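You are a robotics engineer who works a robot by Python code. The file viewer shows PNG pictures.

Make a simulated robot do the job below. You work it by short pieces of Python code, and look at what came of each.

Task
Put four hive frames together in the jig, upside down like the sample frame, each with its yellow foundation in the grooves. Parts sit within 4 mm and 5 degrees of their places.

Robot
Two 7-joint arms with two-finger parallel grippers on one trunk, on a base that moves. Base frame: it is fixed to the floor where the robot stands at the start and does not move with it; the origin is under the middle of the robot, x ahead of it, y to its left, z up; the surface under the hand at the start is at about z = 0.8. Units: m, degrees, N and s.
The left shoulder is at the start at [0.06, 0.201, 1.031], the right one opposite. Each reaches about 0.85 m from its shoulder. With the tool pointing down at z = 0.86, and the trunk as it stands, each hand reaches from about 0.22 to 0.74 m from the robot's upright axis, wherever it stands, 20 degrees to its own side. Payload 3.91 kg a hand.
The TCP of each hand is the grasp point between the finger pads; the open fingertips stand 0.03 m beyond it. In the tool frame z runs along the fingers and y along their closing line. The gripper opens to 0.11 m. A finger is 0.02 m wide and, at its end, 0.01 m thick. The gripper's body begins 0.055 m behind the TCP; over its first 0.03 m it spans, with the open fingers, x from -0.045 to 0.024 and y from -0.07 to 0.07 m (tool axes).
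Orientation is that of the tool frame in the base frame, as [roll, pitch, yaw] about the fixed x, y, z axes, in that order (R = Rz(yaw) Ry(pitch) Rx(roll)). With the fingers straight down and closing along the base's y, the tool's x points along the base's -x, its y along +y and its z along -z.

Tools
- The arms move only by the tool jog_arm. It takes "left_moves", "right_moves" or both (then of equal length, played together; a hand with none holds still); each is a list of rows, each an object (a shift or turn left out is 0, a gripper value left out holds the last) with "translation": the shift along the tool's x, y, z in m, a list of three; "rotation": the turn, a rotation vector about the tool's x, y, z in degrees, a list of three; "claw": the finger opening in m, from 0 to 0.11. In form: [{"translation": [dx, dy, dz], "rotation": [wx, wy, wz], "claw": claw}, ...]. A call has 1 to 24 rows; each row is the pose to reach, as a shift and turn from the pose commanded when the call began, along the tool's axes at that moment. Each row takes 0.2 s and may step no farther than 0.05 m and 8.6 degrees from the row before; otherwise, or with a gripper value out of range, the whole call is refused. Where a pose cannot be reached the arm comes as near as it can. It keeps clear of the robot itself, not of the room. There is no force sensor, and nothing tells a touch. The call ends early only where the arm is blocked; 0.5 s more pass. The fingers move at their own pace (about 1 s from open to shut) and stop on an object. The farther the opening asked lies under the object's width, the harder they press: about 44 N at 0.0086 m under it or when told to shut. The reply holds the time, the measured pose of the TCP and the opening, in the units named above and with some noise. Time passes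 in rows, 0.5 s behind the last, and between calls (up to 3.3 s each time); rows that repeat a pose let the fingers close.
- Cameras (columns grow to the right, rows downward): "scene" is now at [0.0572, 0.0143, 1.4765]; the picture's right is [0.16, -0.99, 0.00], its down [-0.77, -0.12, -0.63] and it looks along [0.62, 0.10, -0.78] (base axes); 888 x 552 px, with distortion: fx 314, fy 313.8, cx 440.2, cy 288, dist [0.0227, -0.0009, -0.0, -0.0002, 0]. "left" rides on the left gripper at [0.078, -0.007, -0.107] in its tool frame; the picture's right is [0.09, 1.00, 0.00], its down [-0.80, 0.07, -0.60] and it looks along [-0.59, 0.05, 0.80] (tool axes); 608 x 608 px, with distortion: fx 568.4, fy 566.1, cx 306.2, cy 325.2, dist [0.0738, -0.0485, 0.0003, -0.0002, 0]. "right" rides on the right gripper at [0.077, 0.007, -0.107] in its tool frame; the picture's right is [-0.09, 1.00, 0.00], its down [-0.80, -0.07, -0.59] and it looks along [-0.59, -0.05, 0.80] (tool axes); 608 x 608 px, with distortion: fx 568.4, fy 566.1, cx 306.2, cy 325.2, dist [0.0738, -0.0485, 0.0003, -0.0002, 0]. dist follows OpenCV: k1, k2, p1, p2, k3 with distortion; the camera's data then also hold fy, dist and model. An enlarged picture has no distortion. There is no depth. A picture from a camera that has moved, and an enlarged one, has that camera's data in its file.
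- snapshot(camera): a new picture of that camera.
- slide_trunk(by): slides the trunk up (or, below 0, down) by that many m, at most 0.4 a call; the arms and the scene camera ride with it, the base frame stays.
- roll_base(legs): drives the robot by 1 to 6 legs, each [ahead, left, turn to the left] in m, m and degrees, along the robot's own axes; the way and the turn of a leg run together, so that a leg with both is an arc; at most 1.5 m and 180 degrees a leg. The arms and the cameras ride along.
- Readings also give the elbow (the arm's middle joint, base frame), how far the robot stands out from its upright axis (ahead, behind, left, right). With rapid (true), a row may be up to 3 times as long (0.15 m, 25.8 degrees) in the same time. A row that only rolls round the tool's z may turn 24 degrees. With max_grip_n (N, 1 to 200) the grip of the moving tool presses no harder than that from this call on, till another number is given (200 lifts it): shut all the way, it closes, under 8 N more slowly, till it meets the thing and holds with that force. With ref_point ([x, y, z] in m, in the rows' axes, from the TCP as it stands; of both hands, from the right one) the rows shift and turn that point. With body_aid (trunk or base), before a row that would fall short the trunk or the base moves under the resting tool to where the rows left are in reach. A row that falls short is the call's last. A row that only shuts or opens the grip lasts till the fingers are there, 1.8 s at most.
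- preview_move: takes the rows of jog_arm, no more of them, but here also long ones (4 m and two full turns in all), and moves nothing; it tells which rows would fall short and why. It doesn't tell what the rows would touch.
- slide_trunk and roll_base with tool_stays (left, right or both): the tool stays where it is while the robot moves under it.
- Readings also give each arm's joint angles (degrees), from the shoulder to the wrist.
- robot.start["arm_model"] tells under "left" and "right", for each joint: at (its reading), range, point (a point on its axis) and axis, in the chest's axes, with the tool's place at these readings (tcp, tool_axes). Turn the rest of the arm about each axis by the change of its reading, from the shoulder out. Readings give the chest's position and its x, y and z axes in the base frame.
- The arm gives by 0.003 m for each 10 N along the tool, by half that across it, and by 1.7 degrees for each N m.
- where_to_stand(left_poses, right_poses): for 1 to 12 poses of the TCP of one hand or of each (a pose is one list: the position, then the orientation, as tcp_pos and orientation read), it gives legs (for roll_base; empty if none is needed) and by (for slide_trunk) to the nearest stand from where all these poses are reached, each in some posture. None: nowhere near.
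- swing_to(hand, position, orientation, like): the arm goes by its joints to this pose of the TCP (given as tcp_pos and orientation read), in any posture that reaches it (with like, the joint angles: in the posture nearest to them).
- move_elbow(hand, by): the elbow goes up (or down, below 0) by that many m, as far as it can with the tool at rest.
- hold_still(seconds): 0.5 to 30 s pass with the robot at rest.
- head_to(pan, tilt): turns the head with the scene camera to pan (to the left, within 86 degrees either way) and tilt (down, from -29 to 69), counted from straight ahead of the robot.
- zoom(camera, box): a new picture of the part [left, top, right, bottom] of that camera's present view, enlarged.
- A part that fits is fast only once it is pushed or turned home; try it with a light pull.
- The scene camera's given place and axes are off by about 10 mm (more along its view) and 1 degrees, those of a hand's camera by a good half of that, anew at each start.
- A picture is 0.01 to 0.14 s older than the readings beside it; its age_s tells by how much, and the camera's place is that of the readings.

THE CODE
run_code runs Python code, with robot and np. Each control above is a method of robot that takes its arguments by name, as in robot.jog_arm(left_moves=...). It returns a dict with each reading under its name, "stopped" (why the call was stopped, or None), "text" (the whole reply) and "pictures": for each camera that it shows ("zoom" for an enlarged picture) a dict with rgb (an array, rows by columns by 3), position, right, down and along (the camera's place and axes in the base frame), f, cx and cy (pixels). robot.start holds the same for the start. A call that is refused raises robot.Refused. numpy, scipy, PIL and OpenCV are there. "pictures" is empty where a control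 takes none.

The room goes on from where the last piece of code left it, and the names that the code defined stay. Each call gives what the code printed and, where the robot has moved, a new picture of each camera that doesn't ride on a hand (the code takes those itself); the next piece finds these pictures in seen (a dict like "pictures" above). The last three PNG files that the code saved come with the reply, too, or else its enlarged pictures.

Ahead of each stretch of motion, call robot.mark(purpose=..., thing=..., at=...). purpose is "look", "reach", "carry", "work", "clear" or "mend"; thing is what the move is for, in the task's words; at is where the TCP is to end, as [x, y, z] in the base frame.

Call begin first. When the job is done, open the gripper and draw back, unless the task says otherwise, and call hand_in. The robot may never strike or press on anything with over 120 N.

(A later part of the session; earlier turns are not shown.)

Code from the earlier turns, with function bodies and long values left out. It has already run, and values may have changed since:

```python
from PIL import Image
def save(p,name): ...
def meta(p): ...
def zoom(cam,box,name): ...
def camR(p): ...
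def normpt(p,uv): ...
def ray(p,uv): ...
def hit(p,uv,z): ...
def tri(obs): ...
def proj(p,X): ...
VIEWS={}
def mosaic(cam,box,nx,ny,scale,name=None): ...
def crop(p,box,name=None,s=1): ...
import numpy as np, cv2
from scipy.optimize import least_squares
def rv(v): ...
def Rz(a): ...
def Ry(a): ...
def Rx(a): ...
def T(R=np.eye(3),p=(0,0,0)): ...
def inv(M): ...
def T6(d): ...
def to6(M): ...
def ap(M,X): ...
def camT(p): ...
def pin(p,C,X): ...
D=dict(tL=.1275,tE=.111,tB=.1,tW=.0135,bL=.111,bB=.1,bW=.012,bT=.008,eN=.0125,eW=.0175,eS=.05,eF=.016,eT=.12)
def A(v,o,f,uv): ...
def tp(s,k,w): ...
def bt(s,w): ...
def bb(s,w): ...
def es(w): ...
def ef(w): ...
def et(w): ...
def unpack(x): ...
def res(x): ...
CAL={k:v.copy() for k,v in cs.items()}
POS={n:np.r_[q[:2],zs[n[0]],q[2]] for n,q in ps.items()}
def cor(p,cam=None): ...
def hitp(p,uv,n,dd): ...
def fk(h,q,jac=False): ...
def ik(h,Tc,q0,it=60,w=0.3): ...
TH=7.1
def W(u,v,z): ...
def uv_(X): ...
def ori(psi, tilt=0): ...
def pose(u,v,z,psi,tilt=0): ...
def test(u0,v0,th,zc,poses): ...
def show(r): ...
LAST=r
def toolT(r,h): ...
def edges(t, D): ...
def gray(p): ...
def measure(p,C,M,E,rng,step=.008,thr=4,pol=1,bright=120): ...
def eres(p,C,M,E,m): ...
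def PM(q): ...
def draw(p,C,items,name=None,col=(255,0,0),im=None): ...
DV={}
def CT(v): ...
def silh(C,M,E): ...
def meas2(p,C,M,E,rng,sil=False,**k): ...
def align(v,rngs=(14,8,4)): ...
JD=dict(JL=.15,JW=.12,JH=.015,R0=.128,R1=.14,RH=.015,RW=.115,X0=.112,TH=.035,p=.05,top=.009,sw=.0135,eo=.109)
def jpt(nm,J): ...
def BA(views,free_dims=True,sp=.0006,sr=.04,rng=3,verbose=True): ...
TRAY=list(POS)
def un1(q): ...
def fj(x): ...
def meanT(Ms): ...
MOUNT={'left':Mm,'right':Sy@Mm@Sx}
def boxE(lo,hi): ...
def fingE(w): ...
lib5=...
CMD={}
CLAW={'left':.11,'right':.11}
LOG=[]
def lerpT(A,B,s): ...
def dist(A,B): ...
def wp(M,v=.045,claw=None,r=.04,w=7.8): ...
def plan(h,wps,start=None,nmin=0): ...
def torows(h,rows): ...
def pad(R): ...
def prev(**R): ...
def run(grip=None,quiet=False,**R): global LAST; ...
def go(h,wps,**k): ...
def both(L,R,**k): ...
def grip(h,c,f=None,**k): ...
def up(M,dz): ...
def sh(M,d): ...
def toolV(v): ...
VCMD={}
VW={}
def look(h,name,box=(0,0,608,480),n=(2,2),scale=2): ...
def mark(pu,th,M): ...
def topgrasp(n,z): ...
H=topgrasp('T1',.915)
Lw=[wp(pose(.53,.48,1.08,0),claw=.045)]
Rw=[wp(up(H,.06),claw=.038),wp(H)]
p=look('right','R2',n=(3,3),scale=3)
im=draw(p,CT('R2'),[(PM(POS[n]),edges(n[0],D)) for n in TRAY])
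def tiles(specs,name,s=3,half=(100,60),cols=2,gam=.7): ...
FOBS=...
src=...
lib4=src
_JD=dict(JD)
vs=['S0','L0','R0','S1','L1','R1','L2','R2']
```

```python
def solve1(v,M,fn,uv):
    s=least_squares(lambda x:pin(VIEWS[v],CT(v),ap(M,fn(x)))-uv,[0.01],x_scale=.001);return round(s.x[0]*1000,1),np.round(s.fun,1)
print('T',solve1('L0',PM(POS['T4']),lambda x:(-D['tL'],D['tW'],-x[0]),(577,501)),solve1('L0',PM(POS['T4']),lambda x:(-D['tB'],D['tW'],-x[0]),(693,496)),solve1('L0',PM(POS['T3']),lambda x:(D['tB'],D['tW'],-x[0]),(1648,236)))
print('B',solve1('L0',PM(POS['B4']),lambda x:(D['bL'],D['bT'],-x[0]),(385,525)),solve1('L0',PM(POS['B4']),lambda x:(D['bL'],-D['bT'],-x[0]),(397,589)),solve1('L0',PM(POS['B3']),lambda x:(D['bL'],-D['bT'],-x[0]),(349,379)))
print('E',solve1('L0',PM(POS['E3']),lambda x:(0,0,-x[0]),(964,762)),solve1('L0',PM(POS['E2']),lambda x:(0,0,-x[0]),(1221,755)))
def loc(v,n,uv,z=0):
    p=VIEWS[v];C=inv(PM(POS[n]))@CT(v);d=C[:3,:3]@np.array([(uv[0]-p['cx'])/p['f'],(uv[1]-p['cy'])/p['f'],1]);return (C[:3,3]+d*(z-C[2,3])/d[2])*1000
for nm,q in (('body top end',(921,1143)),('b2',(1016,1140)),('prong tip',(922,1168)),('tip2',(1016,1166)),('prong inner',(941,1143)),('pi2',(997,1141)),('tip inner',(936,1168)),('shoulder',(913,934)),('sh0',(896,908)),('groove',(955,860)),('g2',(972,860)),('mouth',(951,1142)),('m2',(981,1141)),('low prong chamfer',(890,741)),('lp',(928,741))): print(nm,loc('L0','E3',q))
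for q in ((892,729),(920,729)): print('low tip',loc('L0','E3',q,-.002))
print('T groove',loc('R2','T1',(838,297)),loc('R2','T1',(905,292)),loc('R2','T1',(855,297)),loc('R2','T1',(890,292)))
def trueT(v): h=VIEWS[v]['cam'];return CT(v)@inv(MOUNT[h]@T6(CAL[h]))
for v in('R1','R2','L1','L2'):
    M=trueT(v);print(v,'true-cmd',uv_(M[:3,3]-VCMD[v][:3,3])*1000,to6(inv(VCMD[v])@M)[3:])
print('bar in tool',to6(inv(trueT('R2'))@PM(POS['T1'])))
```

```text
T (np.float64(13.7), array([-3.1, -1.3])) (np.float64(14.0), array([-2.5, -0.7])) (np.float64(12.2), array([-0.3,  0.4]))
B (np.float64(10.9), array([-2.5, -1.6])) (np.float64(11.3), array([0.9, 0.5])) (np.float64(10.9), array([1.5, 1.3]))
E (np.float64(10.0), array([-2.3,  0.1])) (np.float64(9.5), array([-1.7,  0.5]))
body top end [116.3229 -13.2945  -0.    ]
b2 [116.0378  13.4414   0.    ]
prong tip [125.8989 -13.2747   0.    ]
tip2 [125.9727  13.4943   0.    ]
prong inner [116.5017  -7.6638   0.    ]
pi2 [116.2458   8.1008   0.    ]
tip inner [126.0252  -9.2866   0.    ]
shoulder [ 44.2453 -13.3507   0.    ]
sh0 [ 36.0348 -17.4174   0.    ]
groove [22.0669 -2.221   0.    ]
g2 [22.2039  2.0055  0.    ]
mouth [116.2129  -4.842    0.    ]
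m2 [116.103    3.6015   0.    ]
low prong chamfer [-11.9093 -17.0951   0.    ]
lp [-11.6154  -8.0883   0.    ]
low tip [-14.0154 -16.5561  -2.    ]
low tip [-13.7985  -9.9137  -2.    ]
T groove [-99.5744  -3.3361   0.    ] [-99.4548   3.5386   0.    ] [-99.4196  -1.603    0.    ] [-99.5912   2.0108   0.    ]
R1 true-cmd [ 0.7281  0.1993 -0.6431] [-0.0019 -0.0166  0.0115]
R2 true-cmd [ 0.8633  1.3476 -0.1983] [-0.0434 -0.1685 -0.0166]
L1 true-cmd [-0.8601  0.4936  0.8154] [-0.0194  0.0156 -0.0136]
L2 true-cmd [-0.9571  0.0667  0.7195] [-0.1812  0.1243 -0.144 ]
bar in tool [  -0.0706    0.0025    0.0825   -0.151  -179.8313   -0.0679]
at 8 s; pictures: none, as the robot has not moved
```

```python
lib6=r'''
def tloc(v,uv,axis,val):
    p=VIEWS[v];h=p['cam'];C=MOUNT[h]@T6(CAL[h]);d=C[:3,:3]@np.array([(uv[0]-p['cx'])/p['f'],(uv[1]-p['cy'])/p['f'],1]);return (C[:3,3]+d*(val-C[axis,3])/d[axis])*1000
def bpts(lo,hi,st=.008):
    g=[np.linspace(a,b,max(2,int(np.ceil((b-a)/st))+1)) for a,b in zip(lo,hi)];X=np.stack(np.meshgrid(*g,indexing='ij'),-1).reshape(-1,3)
    return X[((np.abs(X-lo)<1e-9)|(np.abs(X-hi)<1e-9)).any(1)]
def gboxes(w):
    b=[]
    for s in(1,-1):
        for t,z0,z1 in((.0105,.008,.03),(.018,-.04,.008),(.022,-.065,-.04)):
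            y=sorted((s*w/2,s*(w/2+t)));b.append(((-.01,y[0],z0),(.01,y[1],z1)))
    return b+[((-.045,-.07,-.085),(.024,.07,-.055)),((-.047,-.075,-.135),(.035,.075,-.085)),((-.047,-.047,-.25),(.047,.047,-.135)),((.04,-.025,-.145),(.11,.025,-.09))]
PB={'T':[((-.126,-.0125,-.014),(.126,.0125,0))],'B':[((-.11,-.011,-.01),(.11,.011,0))],'E':[((-.014,-.0176,-.01),(.043,.0176,0)),((.043,-.0136,-.01),(.126,.0136,0))],'F':[((-.1035,-.0015,-.12),(.1035,.0015,0))]}
OBJ={}
def obstacles():
    o=[('mat',T(Rz(TH)),(.36,-.15,.7),(.85,.40,.8185)),('table',T(Rz(TH)),(.35,-.85,.7),(.92,.41,.80)),('sample',T(Rz(TH)),(.74,-.78,.8),(.86,-.46,.98))]
    J=PM(POS['J']);o.append(('jig',J,(-.149,-.117,-.02),(.149,.117,0)))
    for s in(1,-1):
        x=sorted((s*JD['R0'],s*JD['R1']));o.append(('rail',J,(x[0],-.112,0),(x[1],.112,.0122)));x=sorted((s*JD['R0'],s*JD['X0']))
        for i in range(5): y=(2-i)*JD['p'];o.append(('tooth',J,(x[0],y-.0115,0),(x[1],y+.0115,.036)))
    for n,M in OBJ.items(): o+=[(n,M,lo,hi) for lo,hi in PB[n[0]]]
    return o
def sd(X,M,lo,hi):
    x=(X-M[:3,3])@M[:3,:3];q=np.maximum(np.array(lo)-x,x-np.array(hi));return (np.linalg.norm(np.maximum(q,0),axis=1)+np.minimum(q.max(1),0)).min()
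HELD={'left':None,'right':None}
def clear(h,rows,w=None,skip=(),other=None,start=None,lim=.02):
    w=CLAW[h] if w is None else w;G=np.concatenate([bpts(np.array(a),np.array(b),.006 if i<6 else .015) for i,(a,b) in enumerate(gboxes(w))]);sets=[('hand',G)]
    if HELD[h]: n,Mh=HELD[h];sets.append((n,ap(Mh,np.concatenate([bpts(np.array(a),np.array(b)) for a,b in PB[n[0]]]))))
    ob=[o for o in obstacles() if o[0] not in skip and not(HELD[h] and o[0]==HELD[h][0])];res={}
    Ps=[CMD[h] if start is None else start]+[r[0] for r in rows]
    for k in range(1,len(Ps)):
        for s in(.5,1):
            M=lerpT(Ps[k-1],Ps[k],s);oo=ob
            if other is not None:
                Mo=other[min(k-1,len(other)-1)][0] if s==1 or k==1 else lerpT(other[min(k-2,len(other)-1)][0],other[min(k-1,len(other)-1)][0],.5)
                oo=ob+[('otherhand',Mo,a,b) for a,b in gboxes(CLAW['left' if h=='right' else 'right'])]
            for nm,X in sets:
                Xw=ap(M,X)
                for n,Mo,lo,hi in oo:
                    d=sd(Xw,Mo,lo,hi)
                    if d<res.get((nm,n),(lim,))[0]: res[(nm,n)]=(d,k)
    return {f'{a}-{b}':(round(float(d)*1000,1),k) for (a,b),(d,k) in sorted(res.items(),key=lambda x:x[1][0])}
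def slot(i): return PM(POS['J'])@T(p=[0,(2.5-i)*JD['p'],0])
def fixed(h,v,desired): return VCMD[v]@inv(trueT(v))@desired
'''
open('lib6.py','w').write(lib6);exec(lib6)
for q in((1340,862),(1270,852),(1400,1030),(1530,1335),(1570,1345)):print(tloc('R2',q,0,.01))
D['eT']=.116;D['eS']=.0442;D['eS0']=.036
for n in TRAY: OBJ[n]=PM(POS[n])
for n,u,v in(('F1',.778,-.002),('F2',.83,-.002),('F3',.778,.252),('F4',.83,.252)): OBJ[n]=T(Rz(TH+90),W(u,v,.936))
G=topgrasp('T1',.851);Gc=fixed('right','R2',G)
rows=plan('right',[wp(up(Gc,.03),v=.03),wp(Gc,v=.02)]);print(clear('right',rows,w=.038))
Mh=inv(G)@OBJ['T1'];HELD['right']=('T1',Mh)
PL=up(slot(1),.014)@inv(Mh);print(uv_(PL[:3,3]))
rows2=plan('right',[wp(up(Gc,.09),r=.06),wp(pose(.56,-.15,.96,25),r=.08),wp(up(PL,.09),r=.04),wp(up(PL,.042),v=.03)],start=Gc);print(len(rows2),clear('right',rows2,w=.025,start=Gc));HELD['right']=None
print(prev(right=rows+rows2))
```

```text
[10.     33.5849  0.1682]
[10.     29.1036  2.0983]
[ 10.      33.1636 -18.517 ]
[ 10.      33.6217 -42.6818]
[ 10.      35.3149 -43.4633]
{'hand-mat': (2.6, 4), 'hand-T1': (5.7, 4), 'hand-T2': (6.9, 3)}
[ 0.6591 -0.2292  0.8527]
15 {'T1-F1': (4.1, 11), 'T1-tooth': (6.4, 15), 'T1-mat': (13.1, 1), 'hand-T2': (13.5, 1), 'hand-mat': (16.1, 1)}
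every row is in reach
at 8 s; pictures: scene
```

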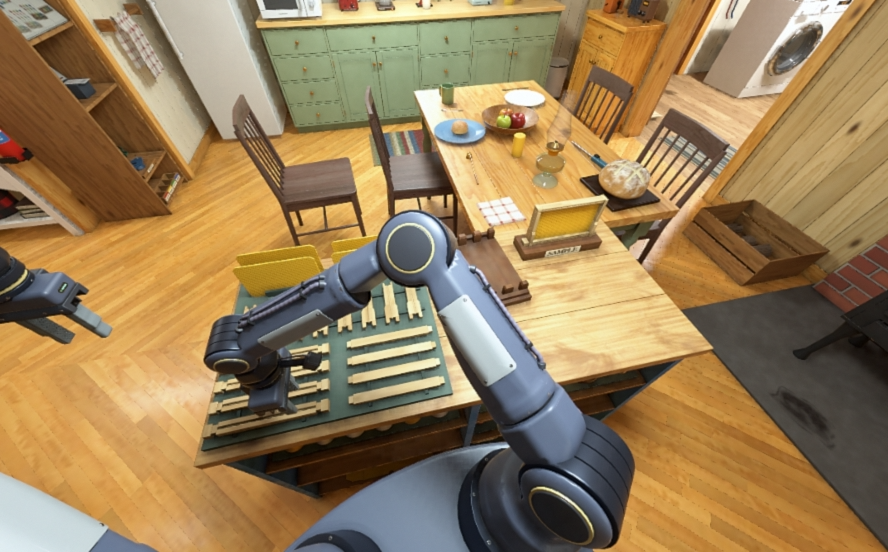

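```python
HELD['right']=('T1',Mh)
rows2=plan('right',[wp(up(Gc,.10),r=.06),wp(pose(.55,-.19,.96,15),r=.07),wp(up(PL,.09),r=.04),wp(up(PL,.044),v=.03)],start=Gc);c=clear('right',rows2,w=.025,start=Gc,lim=.04);print(len(rows2),c)
assert c.get('T1-F1',(40,))[0]>20
run(right=rows); grip('right',.015)
assert .021<LAST['right_width']<.027
p=look('right','R3'); 
mark('carry','top bar 1',PL); TRAY.remove('T1'); del OBJ['T1']
run(right=rows2)
p=look('right','R4',n=(3,3),scale=3)
def jedges():
    J=JD;E=[]
    for sx in(1,-1):
        for i in range(1,6):
            q=[jpt(('t',sx,i,sy,xx),J) for sy,xx in((1,'X0'),(-1,'X0'),(-1,'R0'),(1,'R0'))];E+=[(q[k],q[(k+1)%4]) for k in range(4)]
        q=[jpt(('r',sx,sy,xx,0),J) for sy,xx in((1,'R0'),(-1,'R0'),(-1,'R1'),(1,'R1'))];E+=[(q[k],q[(k+1)%4]) for k in range(4)]
    q=[jpt(('b',sx,sy,0),J) for sx,sy in((1,1),(1,-1),(-1,-1),(-1,1))];E+=[(q[k],q[(k+1)%4]) for k in range(4)]
    return np.array(E)
def small(im,name,w=1000): Image.fromarray(im).resize((w,int(im.shape[0]*w/im.shape[1])),Image.LANCZOS).save(name)
im=draw(p,CT('R4'),[(PM(POS['J']),jedges())],col=(0,255,0));im=draw(p,CT('R4'),[(trueT('R4')@Mh,edges('T',D))],im=im);Image.fromarray(im[:1100]).save('a.png')
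```

```text
16 {'T1-tooth': (8.3, 16), 'T1-mat': (13.0, 1), 'hand-T2': (13.5, 1), 'hand-mat': (16.1, 1), 'T1-T2': (23.8, 1), 'T1-F1': (31.2, 12), 'T1-table': (31.5, 1), 'T1-rail': (31.8, 16), 'hand-table': (34.6, 1), 'hand-tooth': (35.2, 16)}
!! None {"right joints allow a turn about the tool's z of": [240.0, -180.0]}
right t 9.5 uvz [0.4059 0.1908 0.8506] err [ 1.4 -0.2 -0.6] [ 0.1 -0.4  0. ] w 0.0378 [-26.0, 76.0, 31.9, 80.4, -57.5, 59.1, 3.1]
!! None {"right joints allow a turn about the tool's z of": [240.0, -180.0]}
right t 10.5 uvz [0.4062 0.1906 0.8507] err [ 1.6 -0.4 -0.5] [-0.2  0.  -0.1] w 0.024 [-26.2, 76.1, 32.0, 79.9, -57.1, 59.8, 2.8]
R3 cam-cmd [ 0.25  0.71 -0.16] [-0.25  0.16  0.04]
!! None {"right joints allow a turn about the tool's z of": [210.0, -200.0]}
right t 14.2 uvz [ 0.6563 -0.2272  0.8967] err [-2.8  2.1 -0. ] [ 0.2 -0.  -0.2] w 0.024 [18.4, 50.6, 17.9, 76.7, -40.5, 58.5, 20.4]
R4 cam-cmd [-1.44  2.58  0.13] [ 0.01 -0.03 -0.06]
at 14 s; pictures: scene, a.png
```

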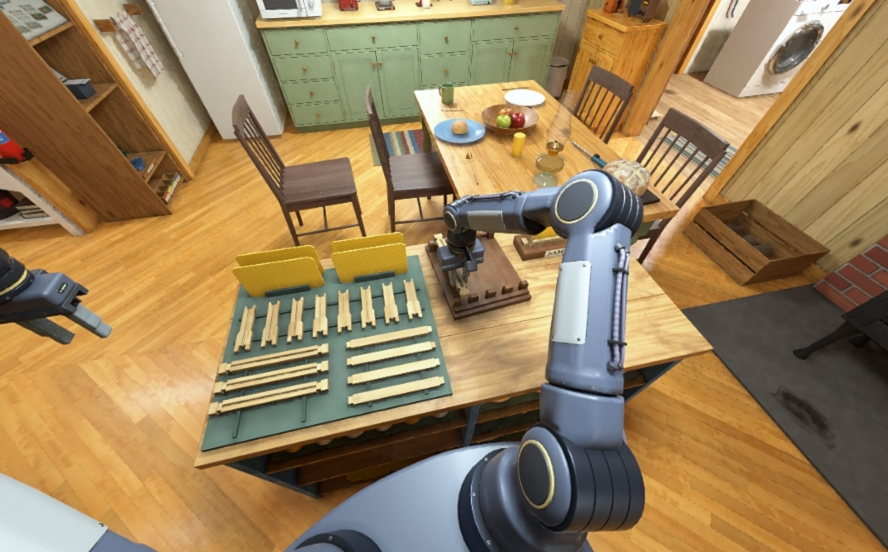

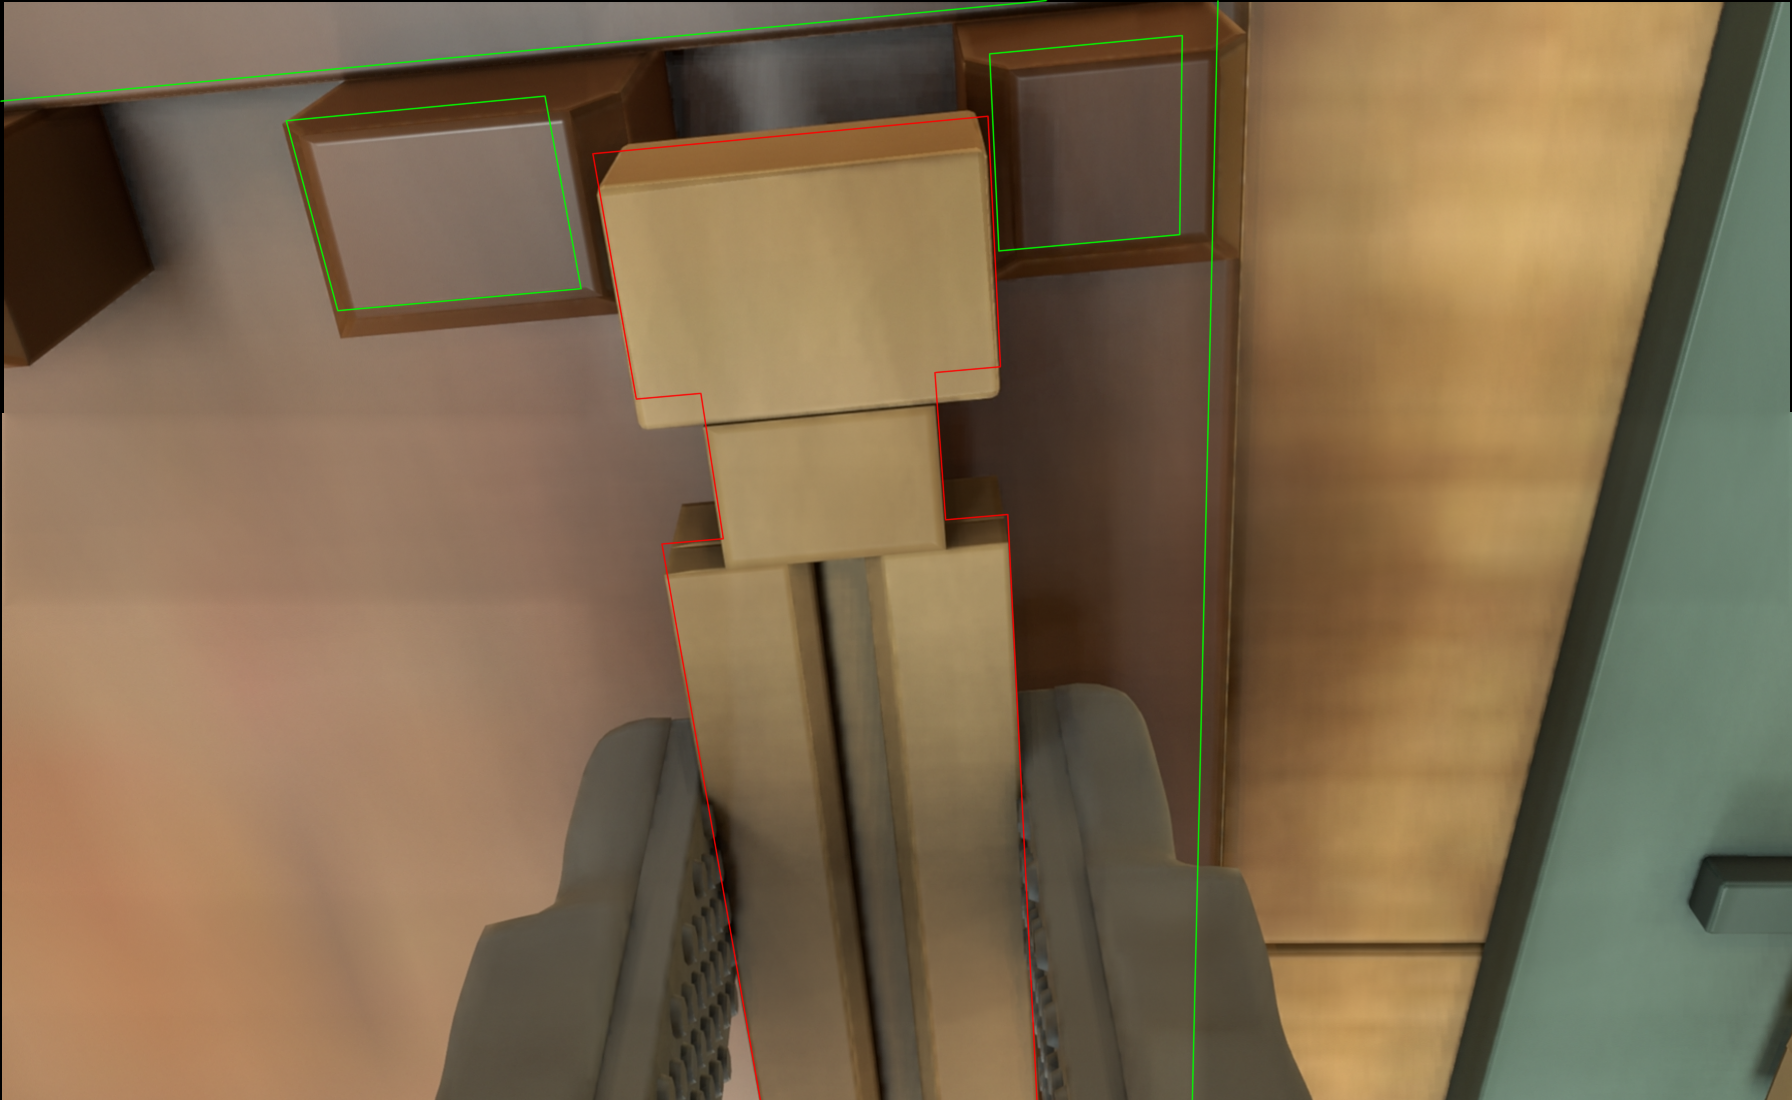

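```python
lib7=r'''
def fitheld(v,n,M0,rngs=(30,12,5,3),sig=(.004,.0005,.002,.3,1.,.3),E=None,pol=1,thr=3,bright=90):
    # pose of a held part in the tool frame; sig: priors in tool axes
    p=VIEWS[v];h=p['cam'];C=MOUNT[h]@T6(CAL[h]);E=edges(n[0],D) if E is None else E;x=np.zeros(6);s_=p['f']/1705
    for rng in rngs:
        rng=max(3,rng*s_);m=meas2(p,C,T6(x)@M0,E,rng,sil=rng>8,pol=pol,thr=thr,bright=bright)
        s=least_squares(lambda x:np.r_[eres(p,C,T6(x)@M0,E,m),x/np.array(sig)*.7],x,loss='soft_l1',f_scale=max(.7,rng/6),x_scale=[.001]*3+[.1]*3);x=s.x
    print('held',n,np.round(x*[1000,1000,1000,1,1,1],2),'n',len(m),'med',np.median(np.abs(s.fun[:-6])).round(2));return T6(x)@M0
'''
open('lib7.py','w').write(lib7);exec(lib7)
lib5=lib5.replace("extra=[k for k in r if k not in robot.start]","extra=[k for k in r if k not in robot.start and 'allow a turn' not in k]");open('lib5.py','w').write(lib5)
_s=(CMD,CLAW,LOG,VCMD,VW);exec(lib5);CMD,CLAW,LOG,VCMD,VW=_s
M4=fitheld('R4','T1',T(p=[-.002,0,0])@Mh);M3=fitheld('R3','T1',T(p=[-.002,0,0])@Mh);print(to6(M4),to6(M3))
for nm,z,pts in (('t2',.0362,[(313,143),(562,121),(597,290),(353,308)]),('t1',.0362,[(1016,70),(1210,57),(1208,236),(1021,250)]),('rail',.0122,[(100,99),(660,50),(955,24)]),('base',0,[(1249,100),(1226,800)]),('t2 outer',.031,[(283,123),(341,337),(612,314),(622,92)])):
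    print(nm,[np.round(loc('R4','J',q,z)[:2],1).tolist() for q in pts])
print('bar in jig',to6(inv(PM(POS['J']))@trueT('R4')@M4))
for v in('R2','R3'):
    im=draw(VIEWS[v],CT(v),[(PM(POS[n]),edges(n[0],D)) for n in('T1','T2','T3')]);small(im[:im.shape[0]//2],v+'.png',800)
```

```text
held T1 [ 0.19 -0.01 -0.79 -0.13  0.38 -0.24] n 17 med 0.75
held T1 [ 0.36 -0.05 -1.01 -0.03 -0.51 -0.19] n 17 med 0.38
[  -0.0717    0.0003    0.0182   -0.3703 -179.6185    0.2099] [ -0.0718   0.0002   0.0169   0.2977 179.4939  -0.0482]
t2 [[-125.6, 44.0], [-125.5, 62.8], [-113.3, 63.1], [-113.6, 43.8]]
t1 [[-126.0, 96.6], [-125.6, 110.8], [-113.2, 110.9], [-113.5, 96.4]]
rail [[-126.6, 19.2], [-126.3, 67.8], [-126.1, 93.0]]
base [[-115.9, 120.3], [-40.0, 120.4]]
t2 outer [[-126.3, 40.5], [-110.2, 40.5], [-110.1, 63.1], [-126.2, 66.8]]
bar in jig [0.0005 0.0814 0.0585 0.1252 0.35   0.3012]
at 14 s; pictures: R2.png, R3.png
```

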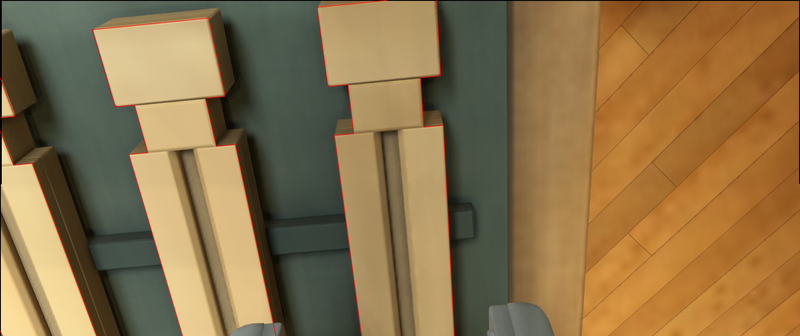

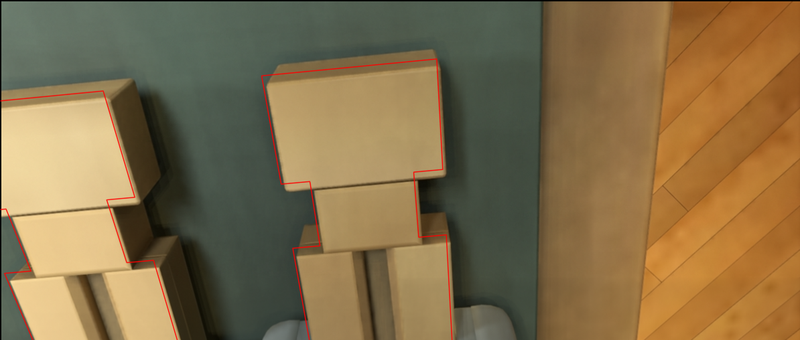

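```python
lib8=r'''
def jE():
    E=[]
    def rect(x0,x1,y0,y1,z,keep=(0,1,2,3)):
        q=[(x0,y0,z),(x1,y0,z),(x1,y1,z),(x0,y1,z)];return [(q[k],q[(k+1)%4]) for k in keep]
    for s in(1,-1):
        x=sorted((s*.1144,s*.1265))
        for i in range(5):
            y=(2-i)*JD['p'];y0,y1=y-.0095,y+.0095
            if i==0:y1=.1093
            if i==4:y0=-.1093
            E+=rect(*x,y0,y1,.0362)
    return np.array(E)
def rigid(v,items,rngs=(30,12,5,3),sp=.0015,sr=.12,verbose=True):
    # camera pose of view v from known things: items = (M,E,kw)
    p=VIEWS[v];x=DV.get(v,np.zeros(6)).copy();Cf=lambda x:camT(p)@T6(x)@T6(CAL[p['cam']]);s_=p['f']/1705
    for rng in rngs:
        rng=max(3,rng*s_);ms=[(M,E,meas2(p,Cf(x),M,E,rng,**({'sil':rng>8}|kw))) for M,E,kw in items];ms=[a for a in ms if len(a[2])]
        s=least_squares(lambda x:np.r_[np.concatenate([eres(p,Cf(x),*a) for a in ms]),x[:3]/sp*.7,x[3:]/sr*.7],x,loss='soft_l1',f_scale=max(.7,rng/6),x_scale=[.001]*3+[.1]*3);x=s.x
    DV[v]=x;M=trueT(v)
    if verbose: print(v,'n',len(s.fun)-6,'med',np.median(np.abs(s.fun[:-6])).round(2),'dv',np.round(x*[1000,1000,1000,1,1,1],2),'true-cmd',np.round(uv_(M[:3,3]-VCMD[v][:3,3])*1000,2),np.round(to6(inv(VCMD[v])@M)[3:],2))
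JK=dict(sil=False,bright=45,thr=1.5)
def jitem(): return (PM(POS['J']),jE(),JK)
def titems(names): return [(PM(POS[n]),edges(n[0],D),dict(bright=90,thr=3)) for n in names]
def inj(M,i=None): 
    d=to6(inv(PM(POS['J']) if i is None else slot(i))@M);return np.round(d*[1000,1000,1000,1,1,1],2)
'''
open('lib8.py','w').write(lib8);exec(lib8)
Cc=CT('R4');DV['R4']=to6(inv(camT(VIEWS['R4']))@sh(Cc,PM(POS['J'])[:3,:3]@[-.0009,-.00145,0])@inv(T6(CAL['right'])))
rigid('R4',[jitem()],rngs=(8,4,3))
M4c=T(Mh[:3,:3],(M4[:3,3]*[1,0,0])+[0,0,.0175]);print(inj(trueT('R4')@M4,1),inj(trueT('R4')@M4c,1))
PL=fixed('right','R4',up(slot(1),.0145)@inv(M4c));print(to6(inv(CMD['right'])@PL))
go('right',[wp(up(PL,.03),v=.015,r=.005),wp(PL,v=.012)])
p=look('right','R5',n=(3,3),scale=3);DV['R5']=np.zeros(6)
im=draw(p,CT('R5'),[(PM(POS['J']),jE())],col=(0,255,0));im=draw(p,CT('R5'),[(trueT('R5')@M4c,edges('T',D))],im=im);small(im[:800],'a.png',1200)
```

```text
R4 n 9 med 1.04 dv [-1.27 -0.87 -0.15 -0.02 -0.01 -0.02] true-cmd [-2.19  1.29 -0.24] [ 0.03 -0.05 -0.08]
[-0.36  1.89 58.14  0.1   0.33  0.31] [-0.36  1.56 58.84 -0.03 -0.05  0.08]
[-0.0003 -0.0015  0.0443 -0.0327  0.0515  0.0759]
right t 15.5 uvz [ 0.6595 -0.2278  0.8554] err [-0.   2.9  3. ] [ 0.  -0.9 -0.2] w 0.0242 [19.1, 54.8, 16.0, 76.2, -42.0, 53.5, 20.8]
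R5 cam-cmd [-0.92  1.72  4.35] [ 0.05 -0.84 -0.27]
at 15 s; pictures: scene, a.png
```

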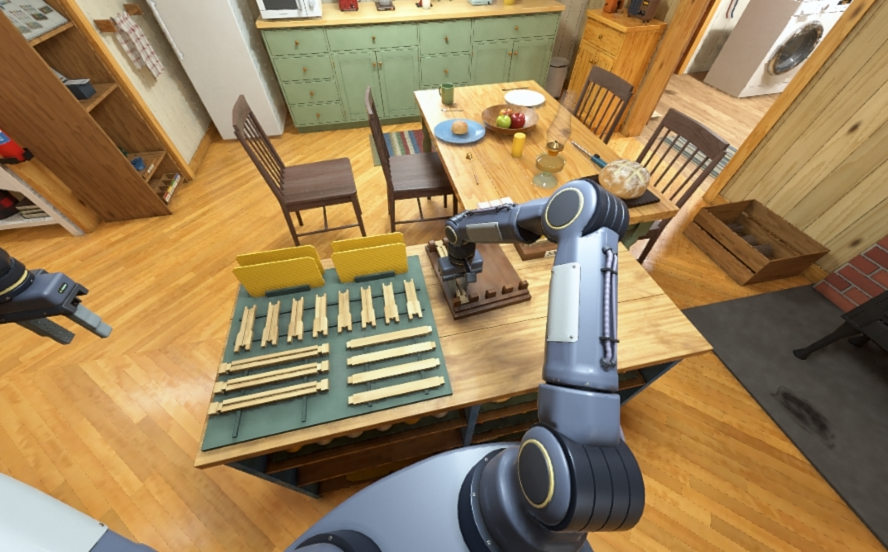

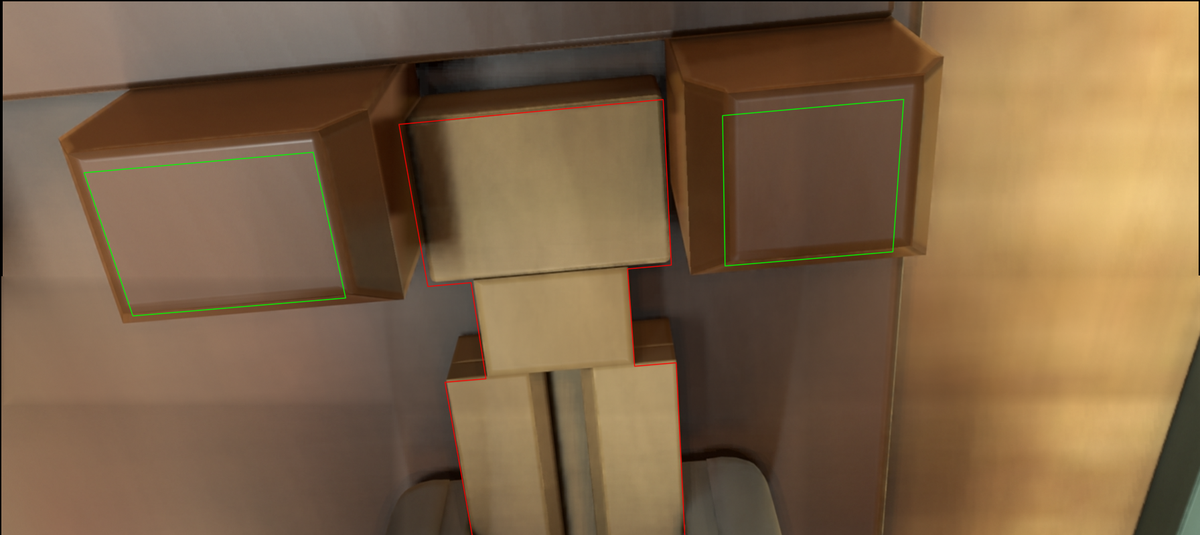

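```python
z=zoom('scene',[415,225,485,275],'a.png')
M5=fitheld('R5','T1',M4c,sig=(.004,.0005,.002,.3,3.,.3));print(to6(M5))
for nm,z_,pts in (('t2',.0362,[(117,228),(470,203),(515,430),(200,455)]),('t1',.0362,[(1098,145),(1358,125),(1340,362),(1102,383)]),('rail',.0122,[(100,135),(700,90),(980,62)])):
    print(nm,[np.round(loc('R5','J',q,z_)[:2],1).tolist() for q in pts])
print(inj(trueT('R5')@M5,1), ap(inv(slot(1))@trueT('R5')@M5,[[-.1258,0,-.014],[.1258,0,-.014]])*1000)
```

```text
held T1 [ 0.47  0.04 -0.13 -0.02 -0.43  0.06] n 14 med 0.52
[ -0.0713  -0.       0.0168  -0.1    179.5668  -0.0369]
t2 [[-128.0, 42.8], [-127.7, 62.1], [-115.3, 61.9], [-115.4, 43.2]]
t1 [[-127.8, 96.0], [-127.6, 109.7], [-115.2, 109.7], [-115.1, 96.0]]
rail [[-128.7, 33.2], [-128.1, 72.7], [-128.2, 90.9]]
[ 1.14  0.54 20.74  0.01 -1.22  0.13] [[-124.3296    0.2644    4.0565]
 [ 127.2126    0.8243    9.4215]]
at 15 s; pictures: a.png
```

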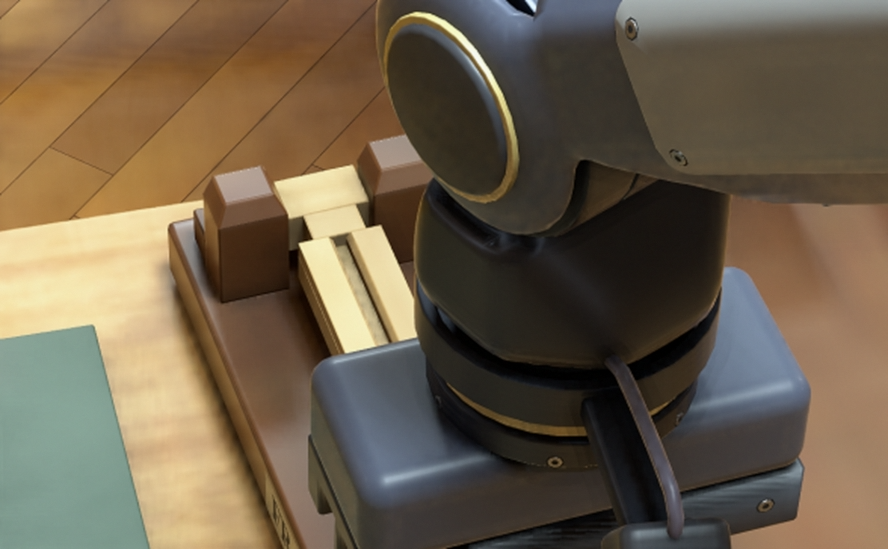

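```python
JX=PM(POS['J'])[:3,0];JY=PM(POS['J'])[:3,1]
PL=sh(PL,-.0022*JX);mark('mend','top bar 1',PL)
run(right=[(PL,None)]*2)
p=look('right','R6',n=(3,3),scale=3);DV['R6']=np.zeros(6)
im=draw(p,CT('R6'),[(PM(POS['J']),jE())],col=(0,255,0));im=draw(p,CT('R6'),[(trueT('R6')@M4c,edges('T',D))],im=im);small(im[:800],'b.png',1200)
z=zoom('scene',[415,225,485,275],'a.png')
```

```text
right t 16.0 uvz [ 0.6592 -0.2278  0.8554] err [1.9 3.  3. ] [ 0.  -0.9 -0.2] w 0.024 [19.1, 54.6, 16.0, 76.4, -42.0, 53.4, 20.8]
R6 cam-cmd [0.93 1.86 4.33] [ 0.02 -0.83 -0.25]
at 16 s; pictures: scene, b.png, a.png
```

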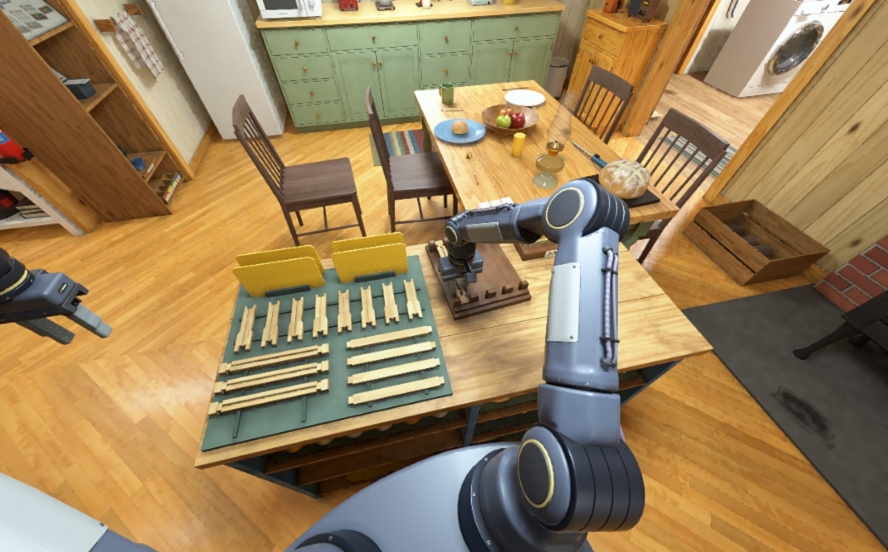

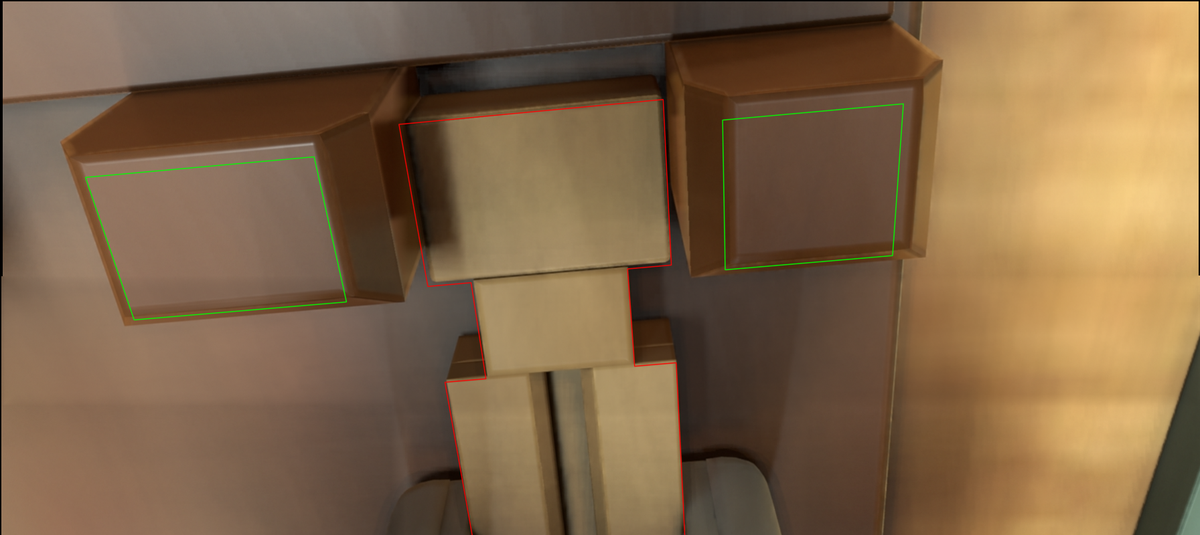

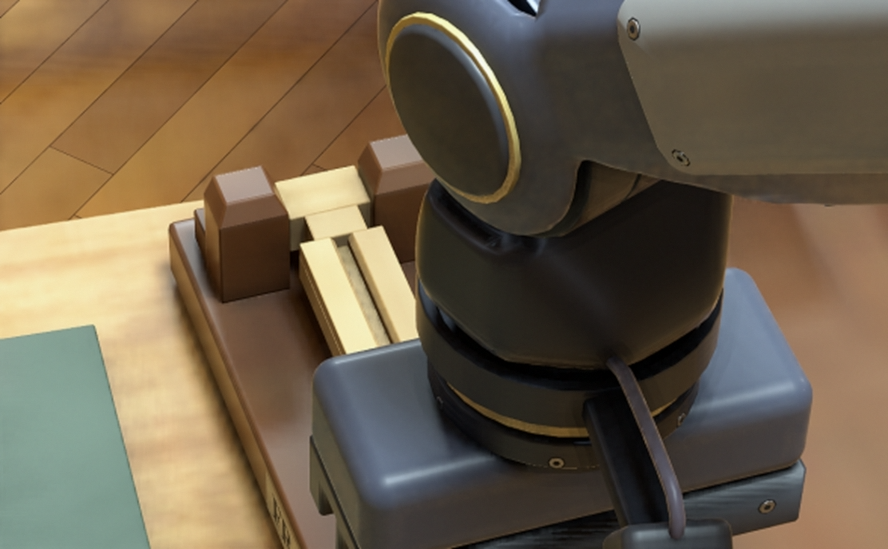

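```python
run(right=[(up(PL,.006),None),(up(PL,.011),None)])
p=look('right','R7',box=(0,0,608,300),n=(3,2),scale=3);DV['R7']=np.zeros(6)
M7=fitheld('R7','T1',M4c,sig=(.004,.0005,.002,.3,3.,.3));print(to6(M7))
im=draw(p,CT('R7'),[(PM(POS['J']),jE())],col=(0,255,0));im=draw(p,CT('R7'),[(trueT('R7')@M7,edges('T',D))],im=im);Image.fromarray(im[:600,100:1500]).save('b.png')
print(ap(inv(slot(1))@trueT('R7')@M7,[[-.1258,0,-.014],[.1258,0,-.014]])*1000)
```

```text
right t 16.9 uvz [ 0.6563 -0.2276  0.8615] err [-1.   3.3 -1.9] [-0.1 -0.1 -0.3] w 0.024 [19.9, 54.0, 17.8, 76.6, -42.7, 55.4, 21.2]
R7 cam-cmd [-0.15  1.76  0.68] [-0.16 -0.07 -0.34]
held T1 [ 0.92  0.07 -0.75 -0.04 -2.43  0.01] n 11 med 0.54
[ -0.0714   0.0001   0.0137  -0.0143 177.5743  -0.0621]
[[-125.4937    0.2749   10.8775]
 [ 125.8743    1.3668   21.6259]]
at 17 s; pictures: scene, b.png
```

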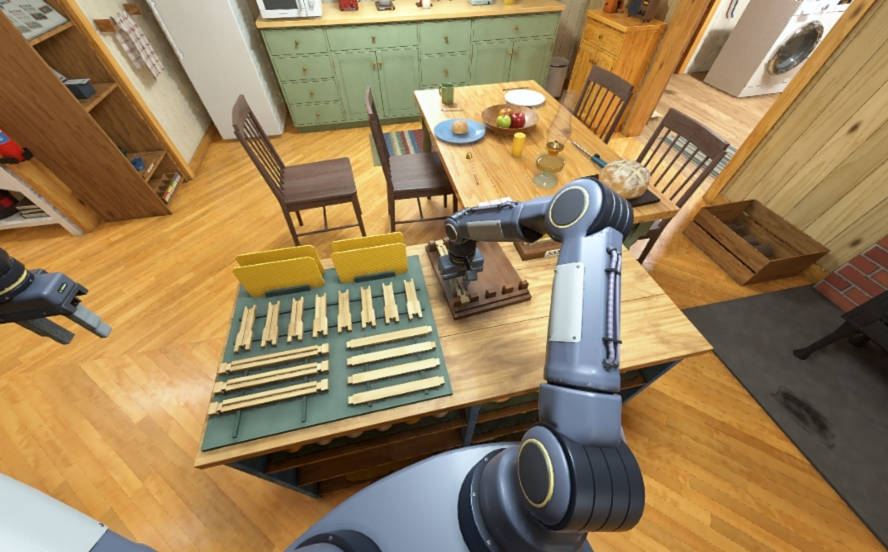

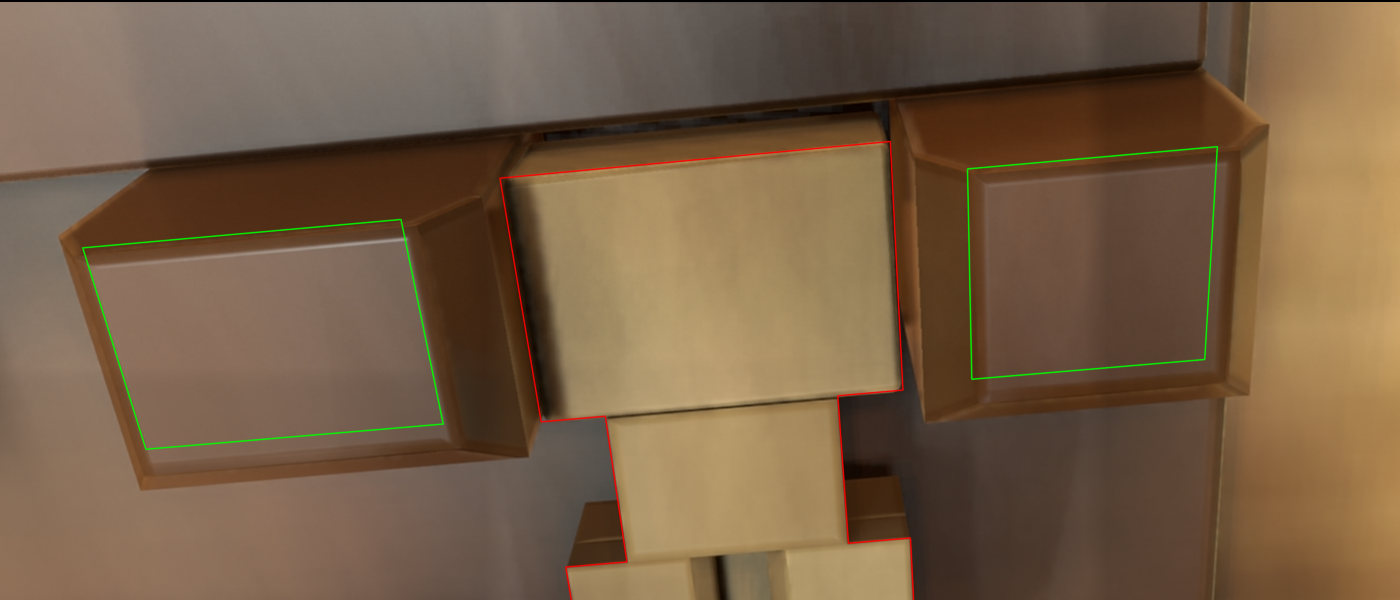

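```python
run(right=[(up(PL,.005),None),(up(PL,-.0005),None)])
p=look('right','R8',box=(0,0,608,300),n=(3,2),scale=3);DV['R8']=np.zeros(6)
im=draw(p,CT('R8'),[(PM(POS['J']),jE())],col=(0,255,0));Image.fromarray(im[:600,100:1500]).save('b.png')
z=zoom('scene',[425,230,465,260],'a.png')
```

```text
right t 17.6 uvz [ 0.6572 -0.2285  0.8535] err [-0.1  2.3  1.6] [-0.2  0.3 -0.3] w 0.024 [20.1, 55.1, 17.6, 76.0, -42.8, 55.0, 21.1]
R8 cam-cmd [-0.38  1.98  4.25] [-0.14  0.24 -0.3 ]
at 18 s; pictures: scene, b.png, a.png
```

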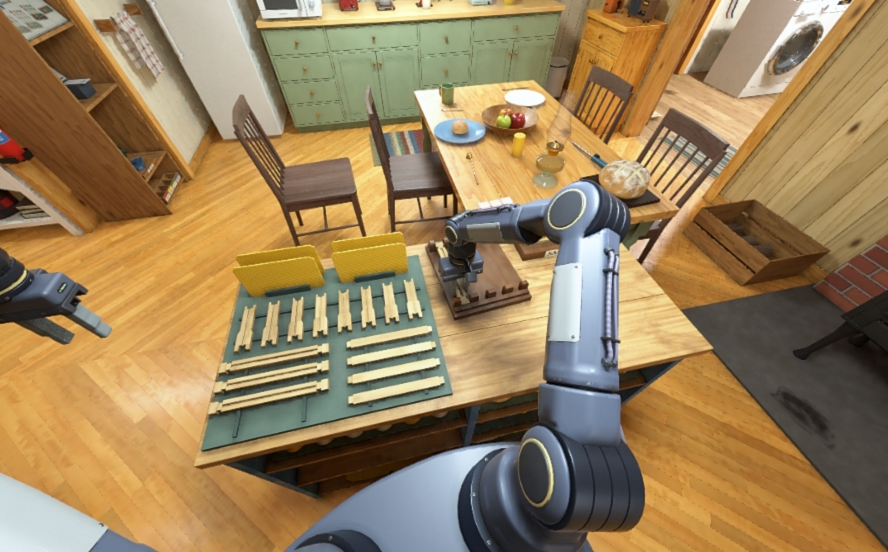

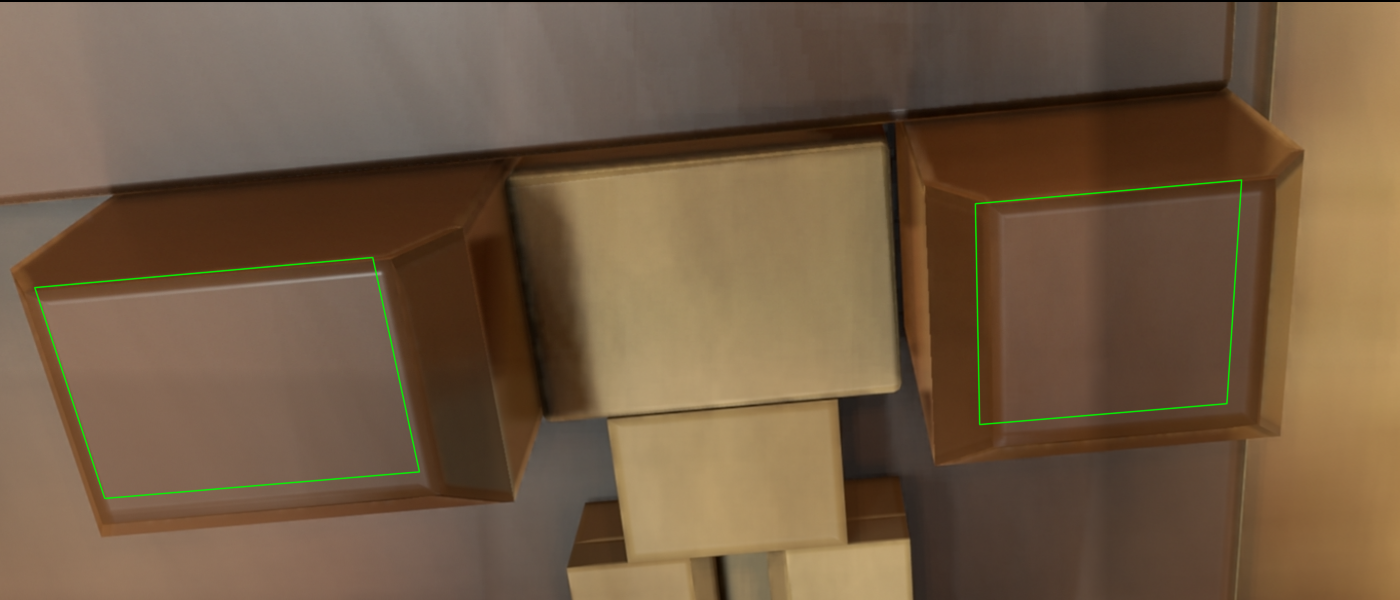

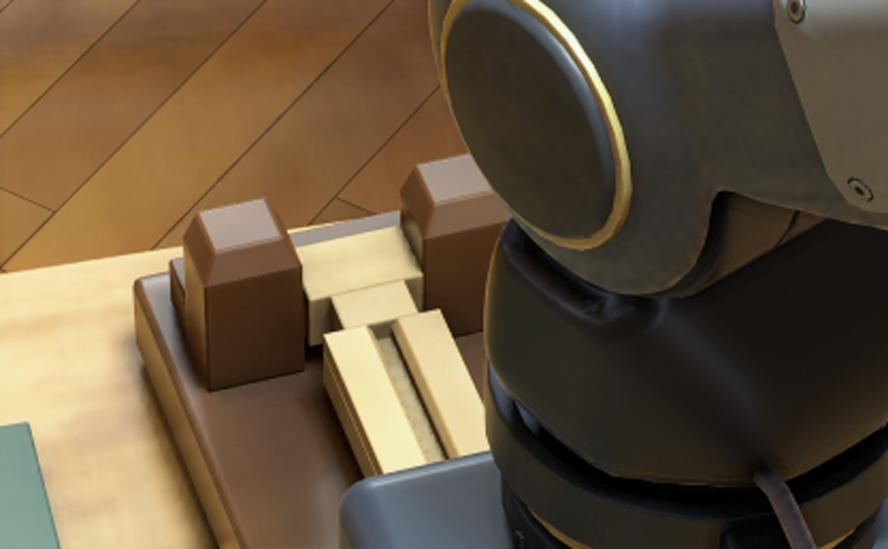

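```python
def about(M,pt,R): return T(R@M[:3,:3],pt+R@(M[:3,3]-pt))
ne=ap(slot(1),[-.126,0,0]);P2=about(up(PL,.003),ne,rv(JY*np.radians(2.0)))
run(right=[(P2,None),(P2,None)])
mark('clear','top bar 1',up(P2,.08))
run(right=[(P2,.038)])
OBJ['T1']=up(slot(1),.014);HELD['right']=None
H=sh(topgrasp('T2',.90),-W(.0008,.0012,0))
mark('reach','top bar 2',up(H,-.05))
rows=plan('right',[wp(up(P2,.10),r=.05),wp(up(H,.06),r=.05),wp(H,v=.03)]);print(len(rows),clear('right',rows))
run(right=rows)
p=look('right','R9',n=(2,2),scale=2);rigid('R9',titems(['T2','T3','T4']))
print('bar in tool',to6(inv(trueT('R9'))@PM(POS['T2'])))
mS2=mosaic('scene',[420,220,540,325],2,2,6,'S2');save(crop(mS2,[0,0,420,640],s=1.7),'a.png')
```

```text
right t 18.1 uvz [ 0.6572 -0.228   0.8541] err [-1.4  2.8  0.6] [-0.5 -0.1 -0.3] w 0.024 [20.0, 56.1, 17.8, 74.1, -41.9, 57.4, 19.9]
right t 19.5 uvz [ 0.6584 -0.2303  0.8525] err [-0.2  0.4 -1. ] [-0.4 -0.1 -0.3] w 0.038 [20.1, 56.2, 17.8, 73.9, -41.9, 57.5, 19.8]
16 {'hand-T1': (5.4, 1), 'hand-jig': (15.8, 1)}
right t 23.8 uvz [0.4507 0.1918 0.9012] err [-2.   0.5  1.2] [-0.  -0.1 -0. ] w 0.038 [-24.2, 72.8, 34.3, 72.9, -53.5, 67.1, -6.1]
R9 cam-cmd [-0.34  1.45  2.69] [-0.11 -0.08 -0.06]
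R9 n 42 med 0.16 dv [ 0.38 -1.68  0.8   0.09 -0.02 -0.05] true-cmd [-0.76  0.44  0.92] [-0.08  0.02 -0.09]
bar in tool [ -0.0708  -0.0018   0.0684  -0.1452 179.9797   0.1181]
at 24 s; pictures: scene, a.png
```

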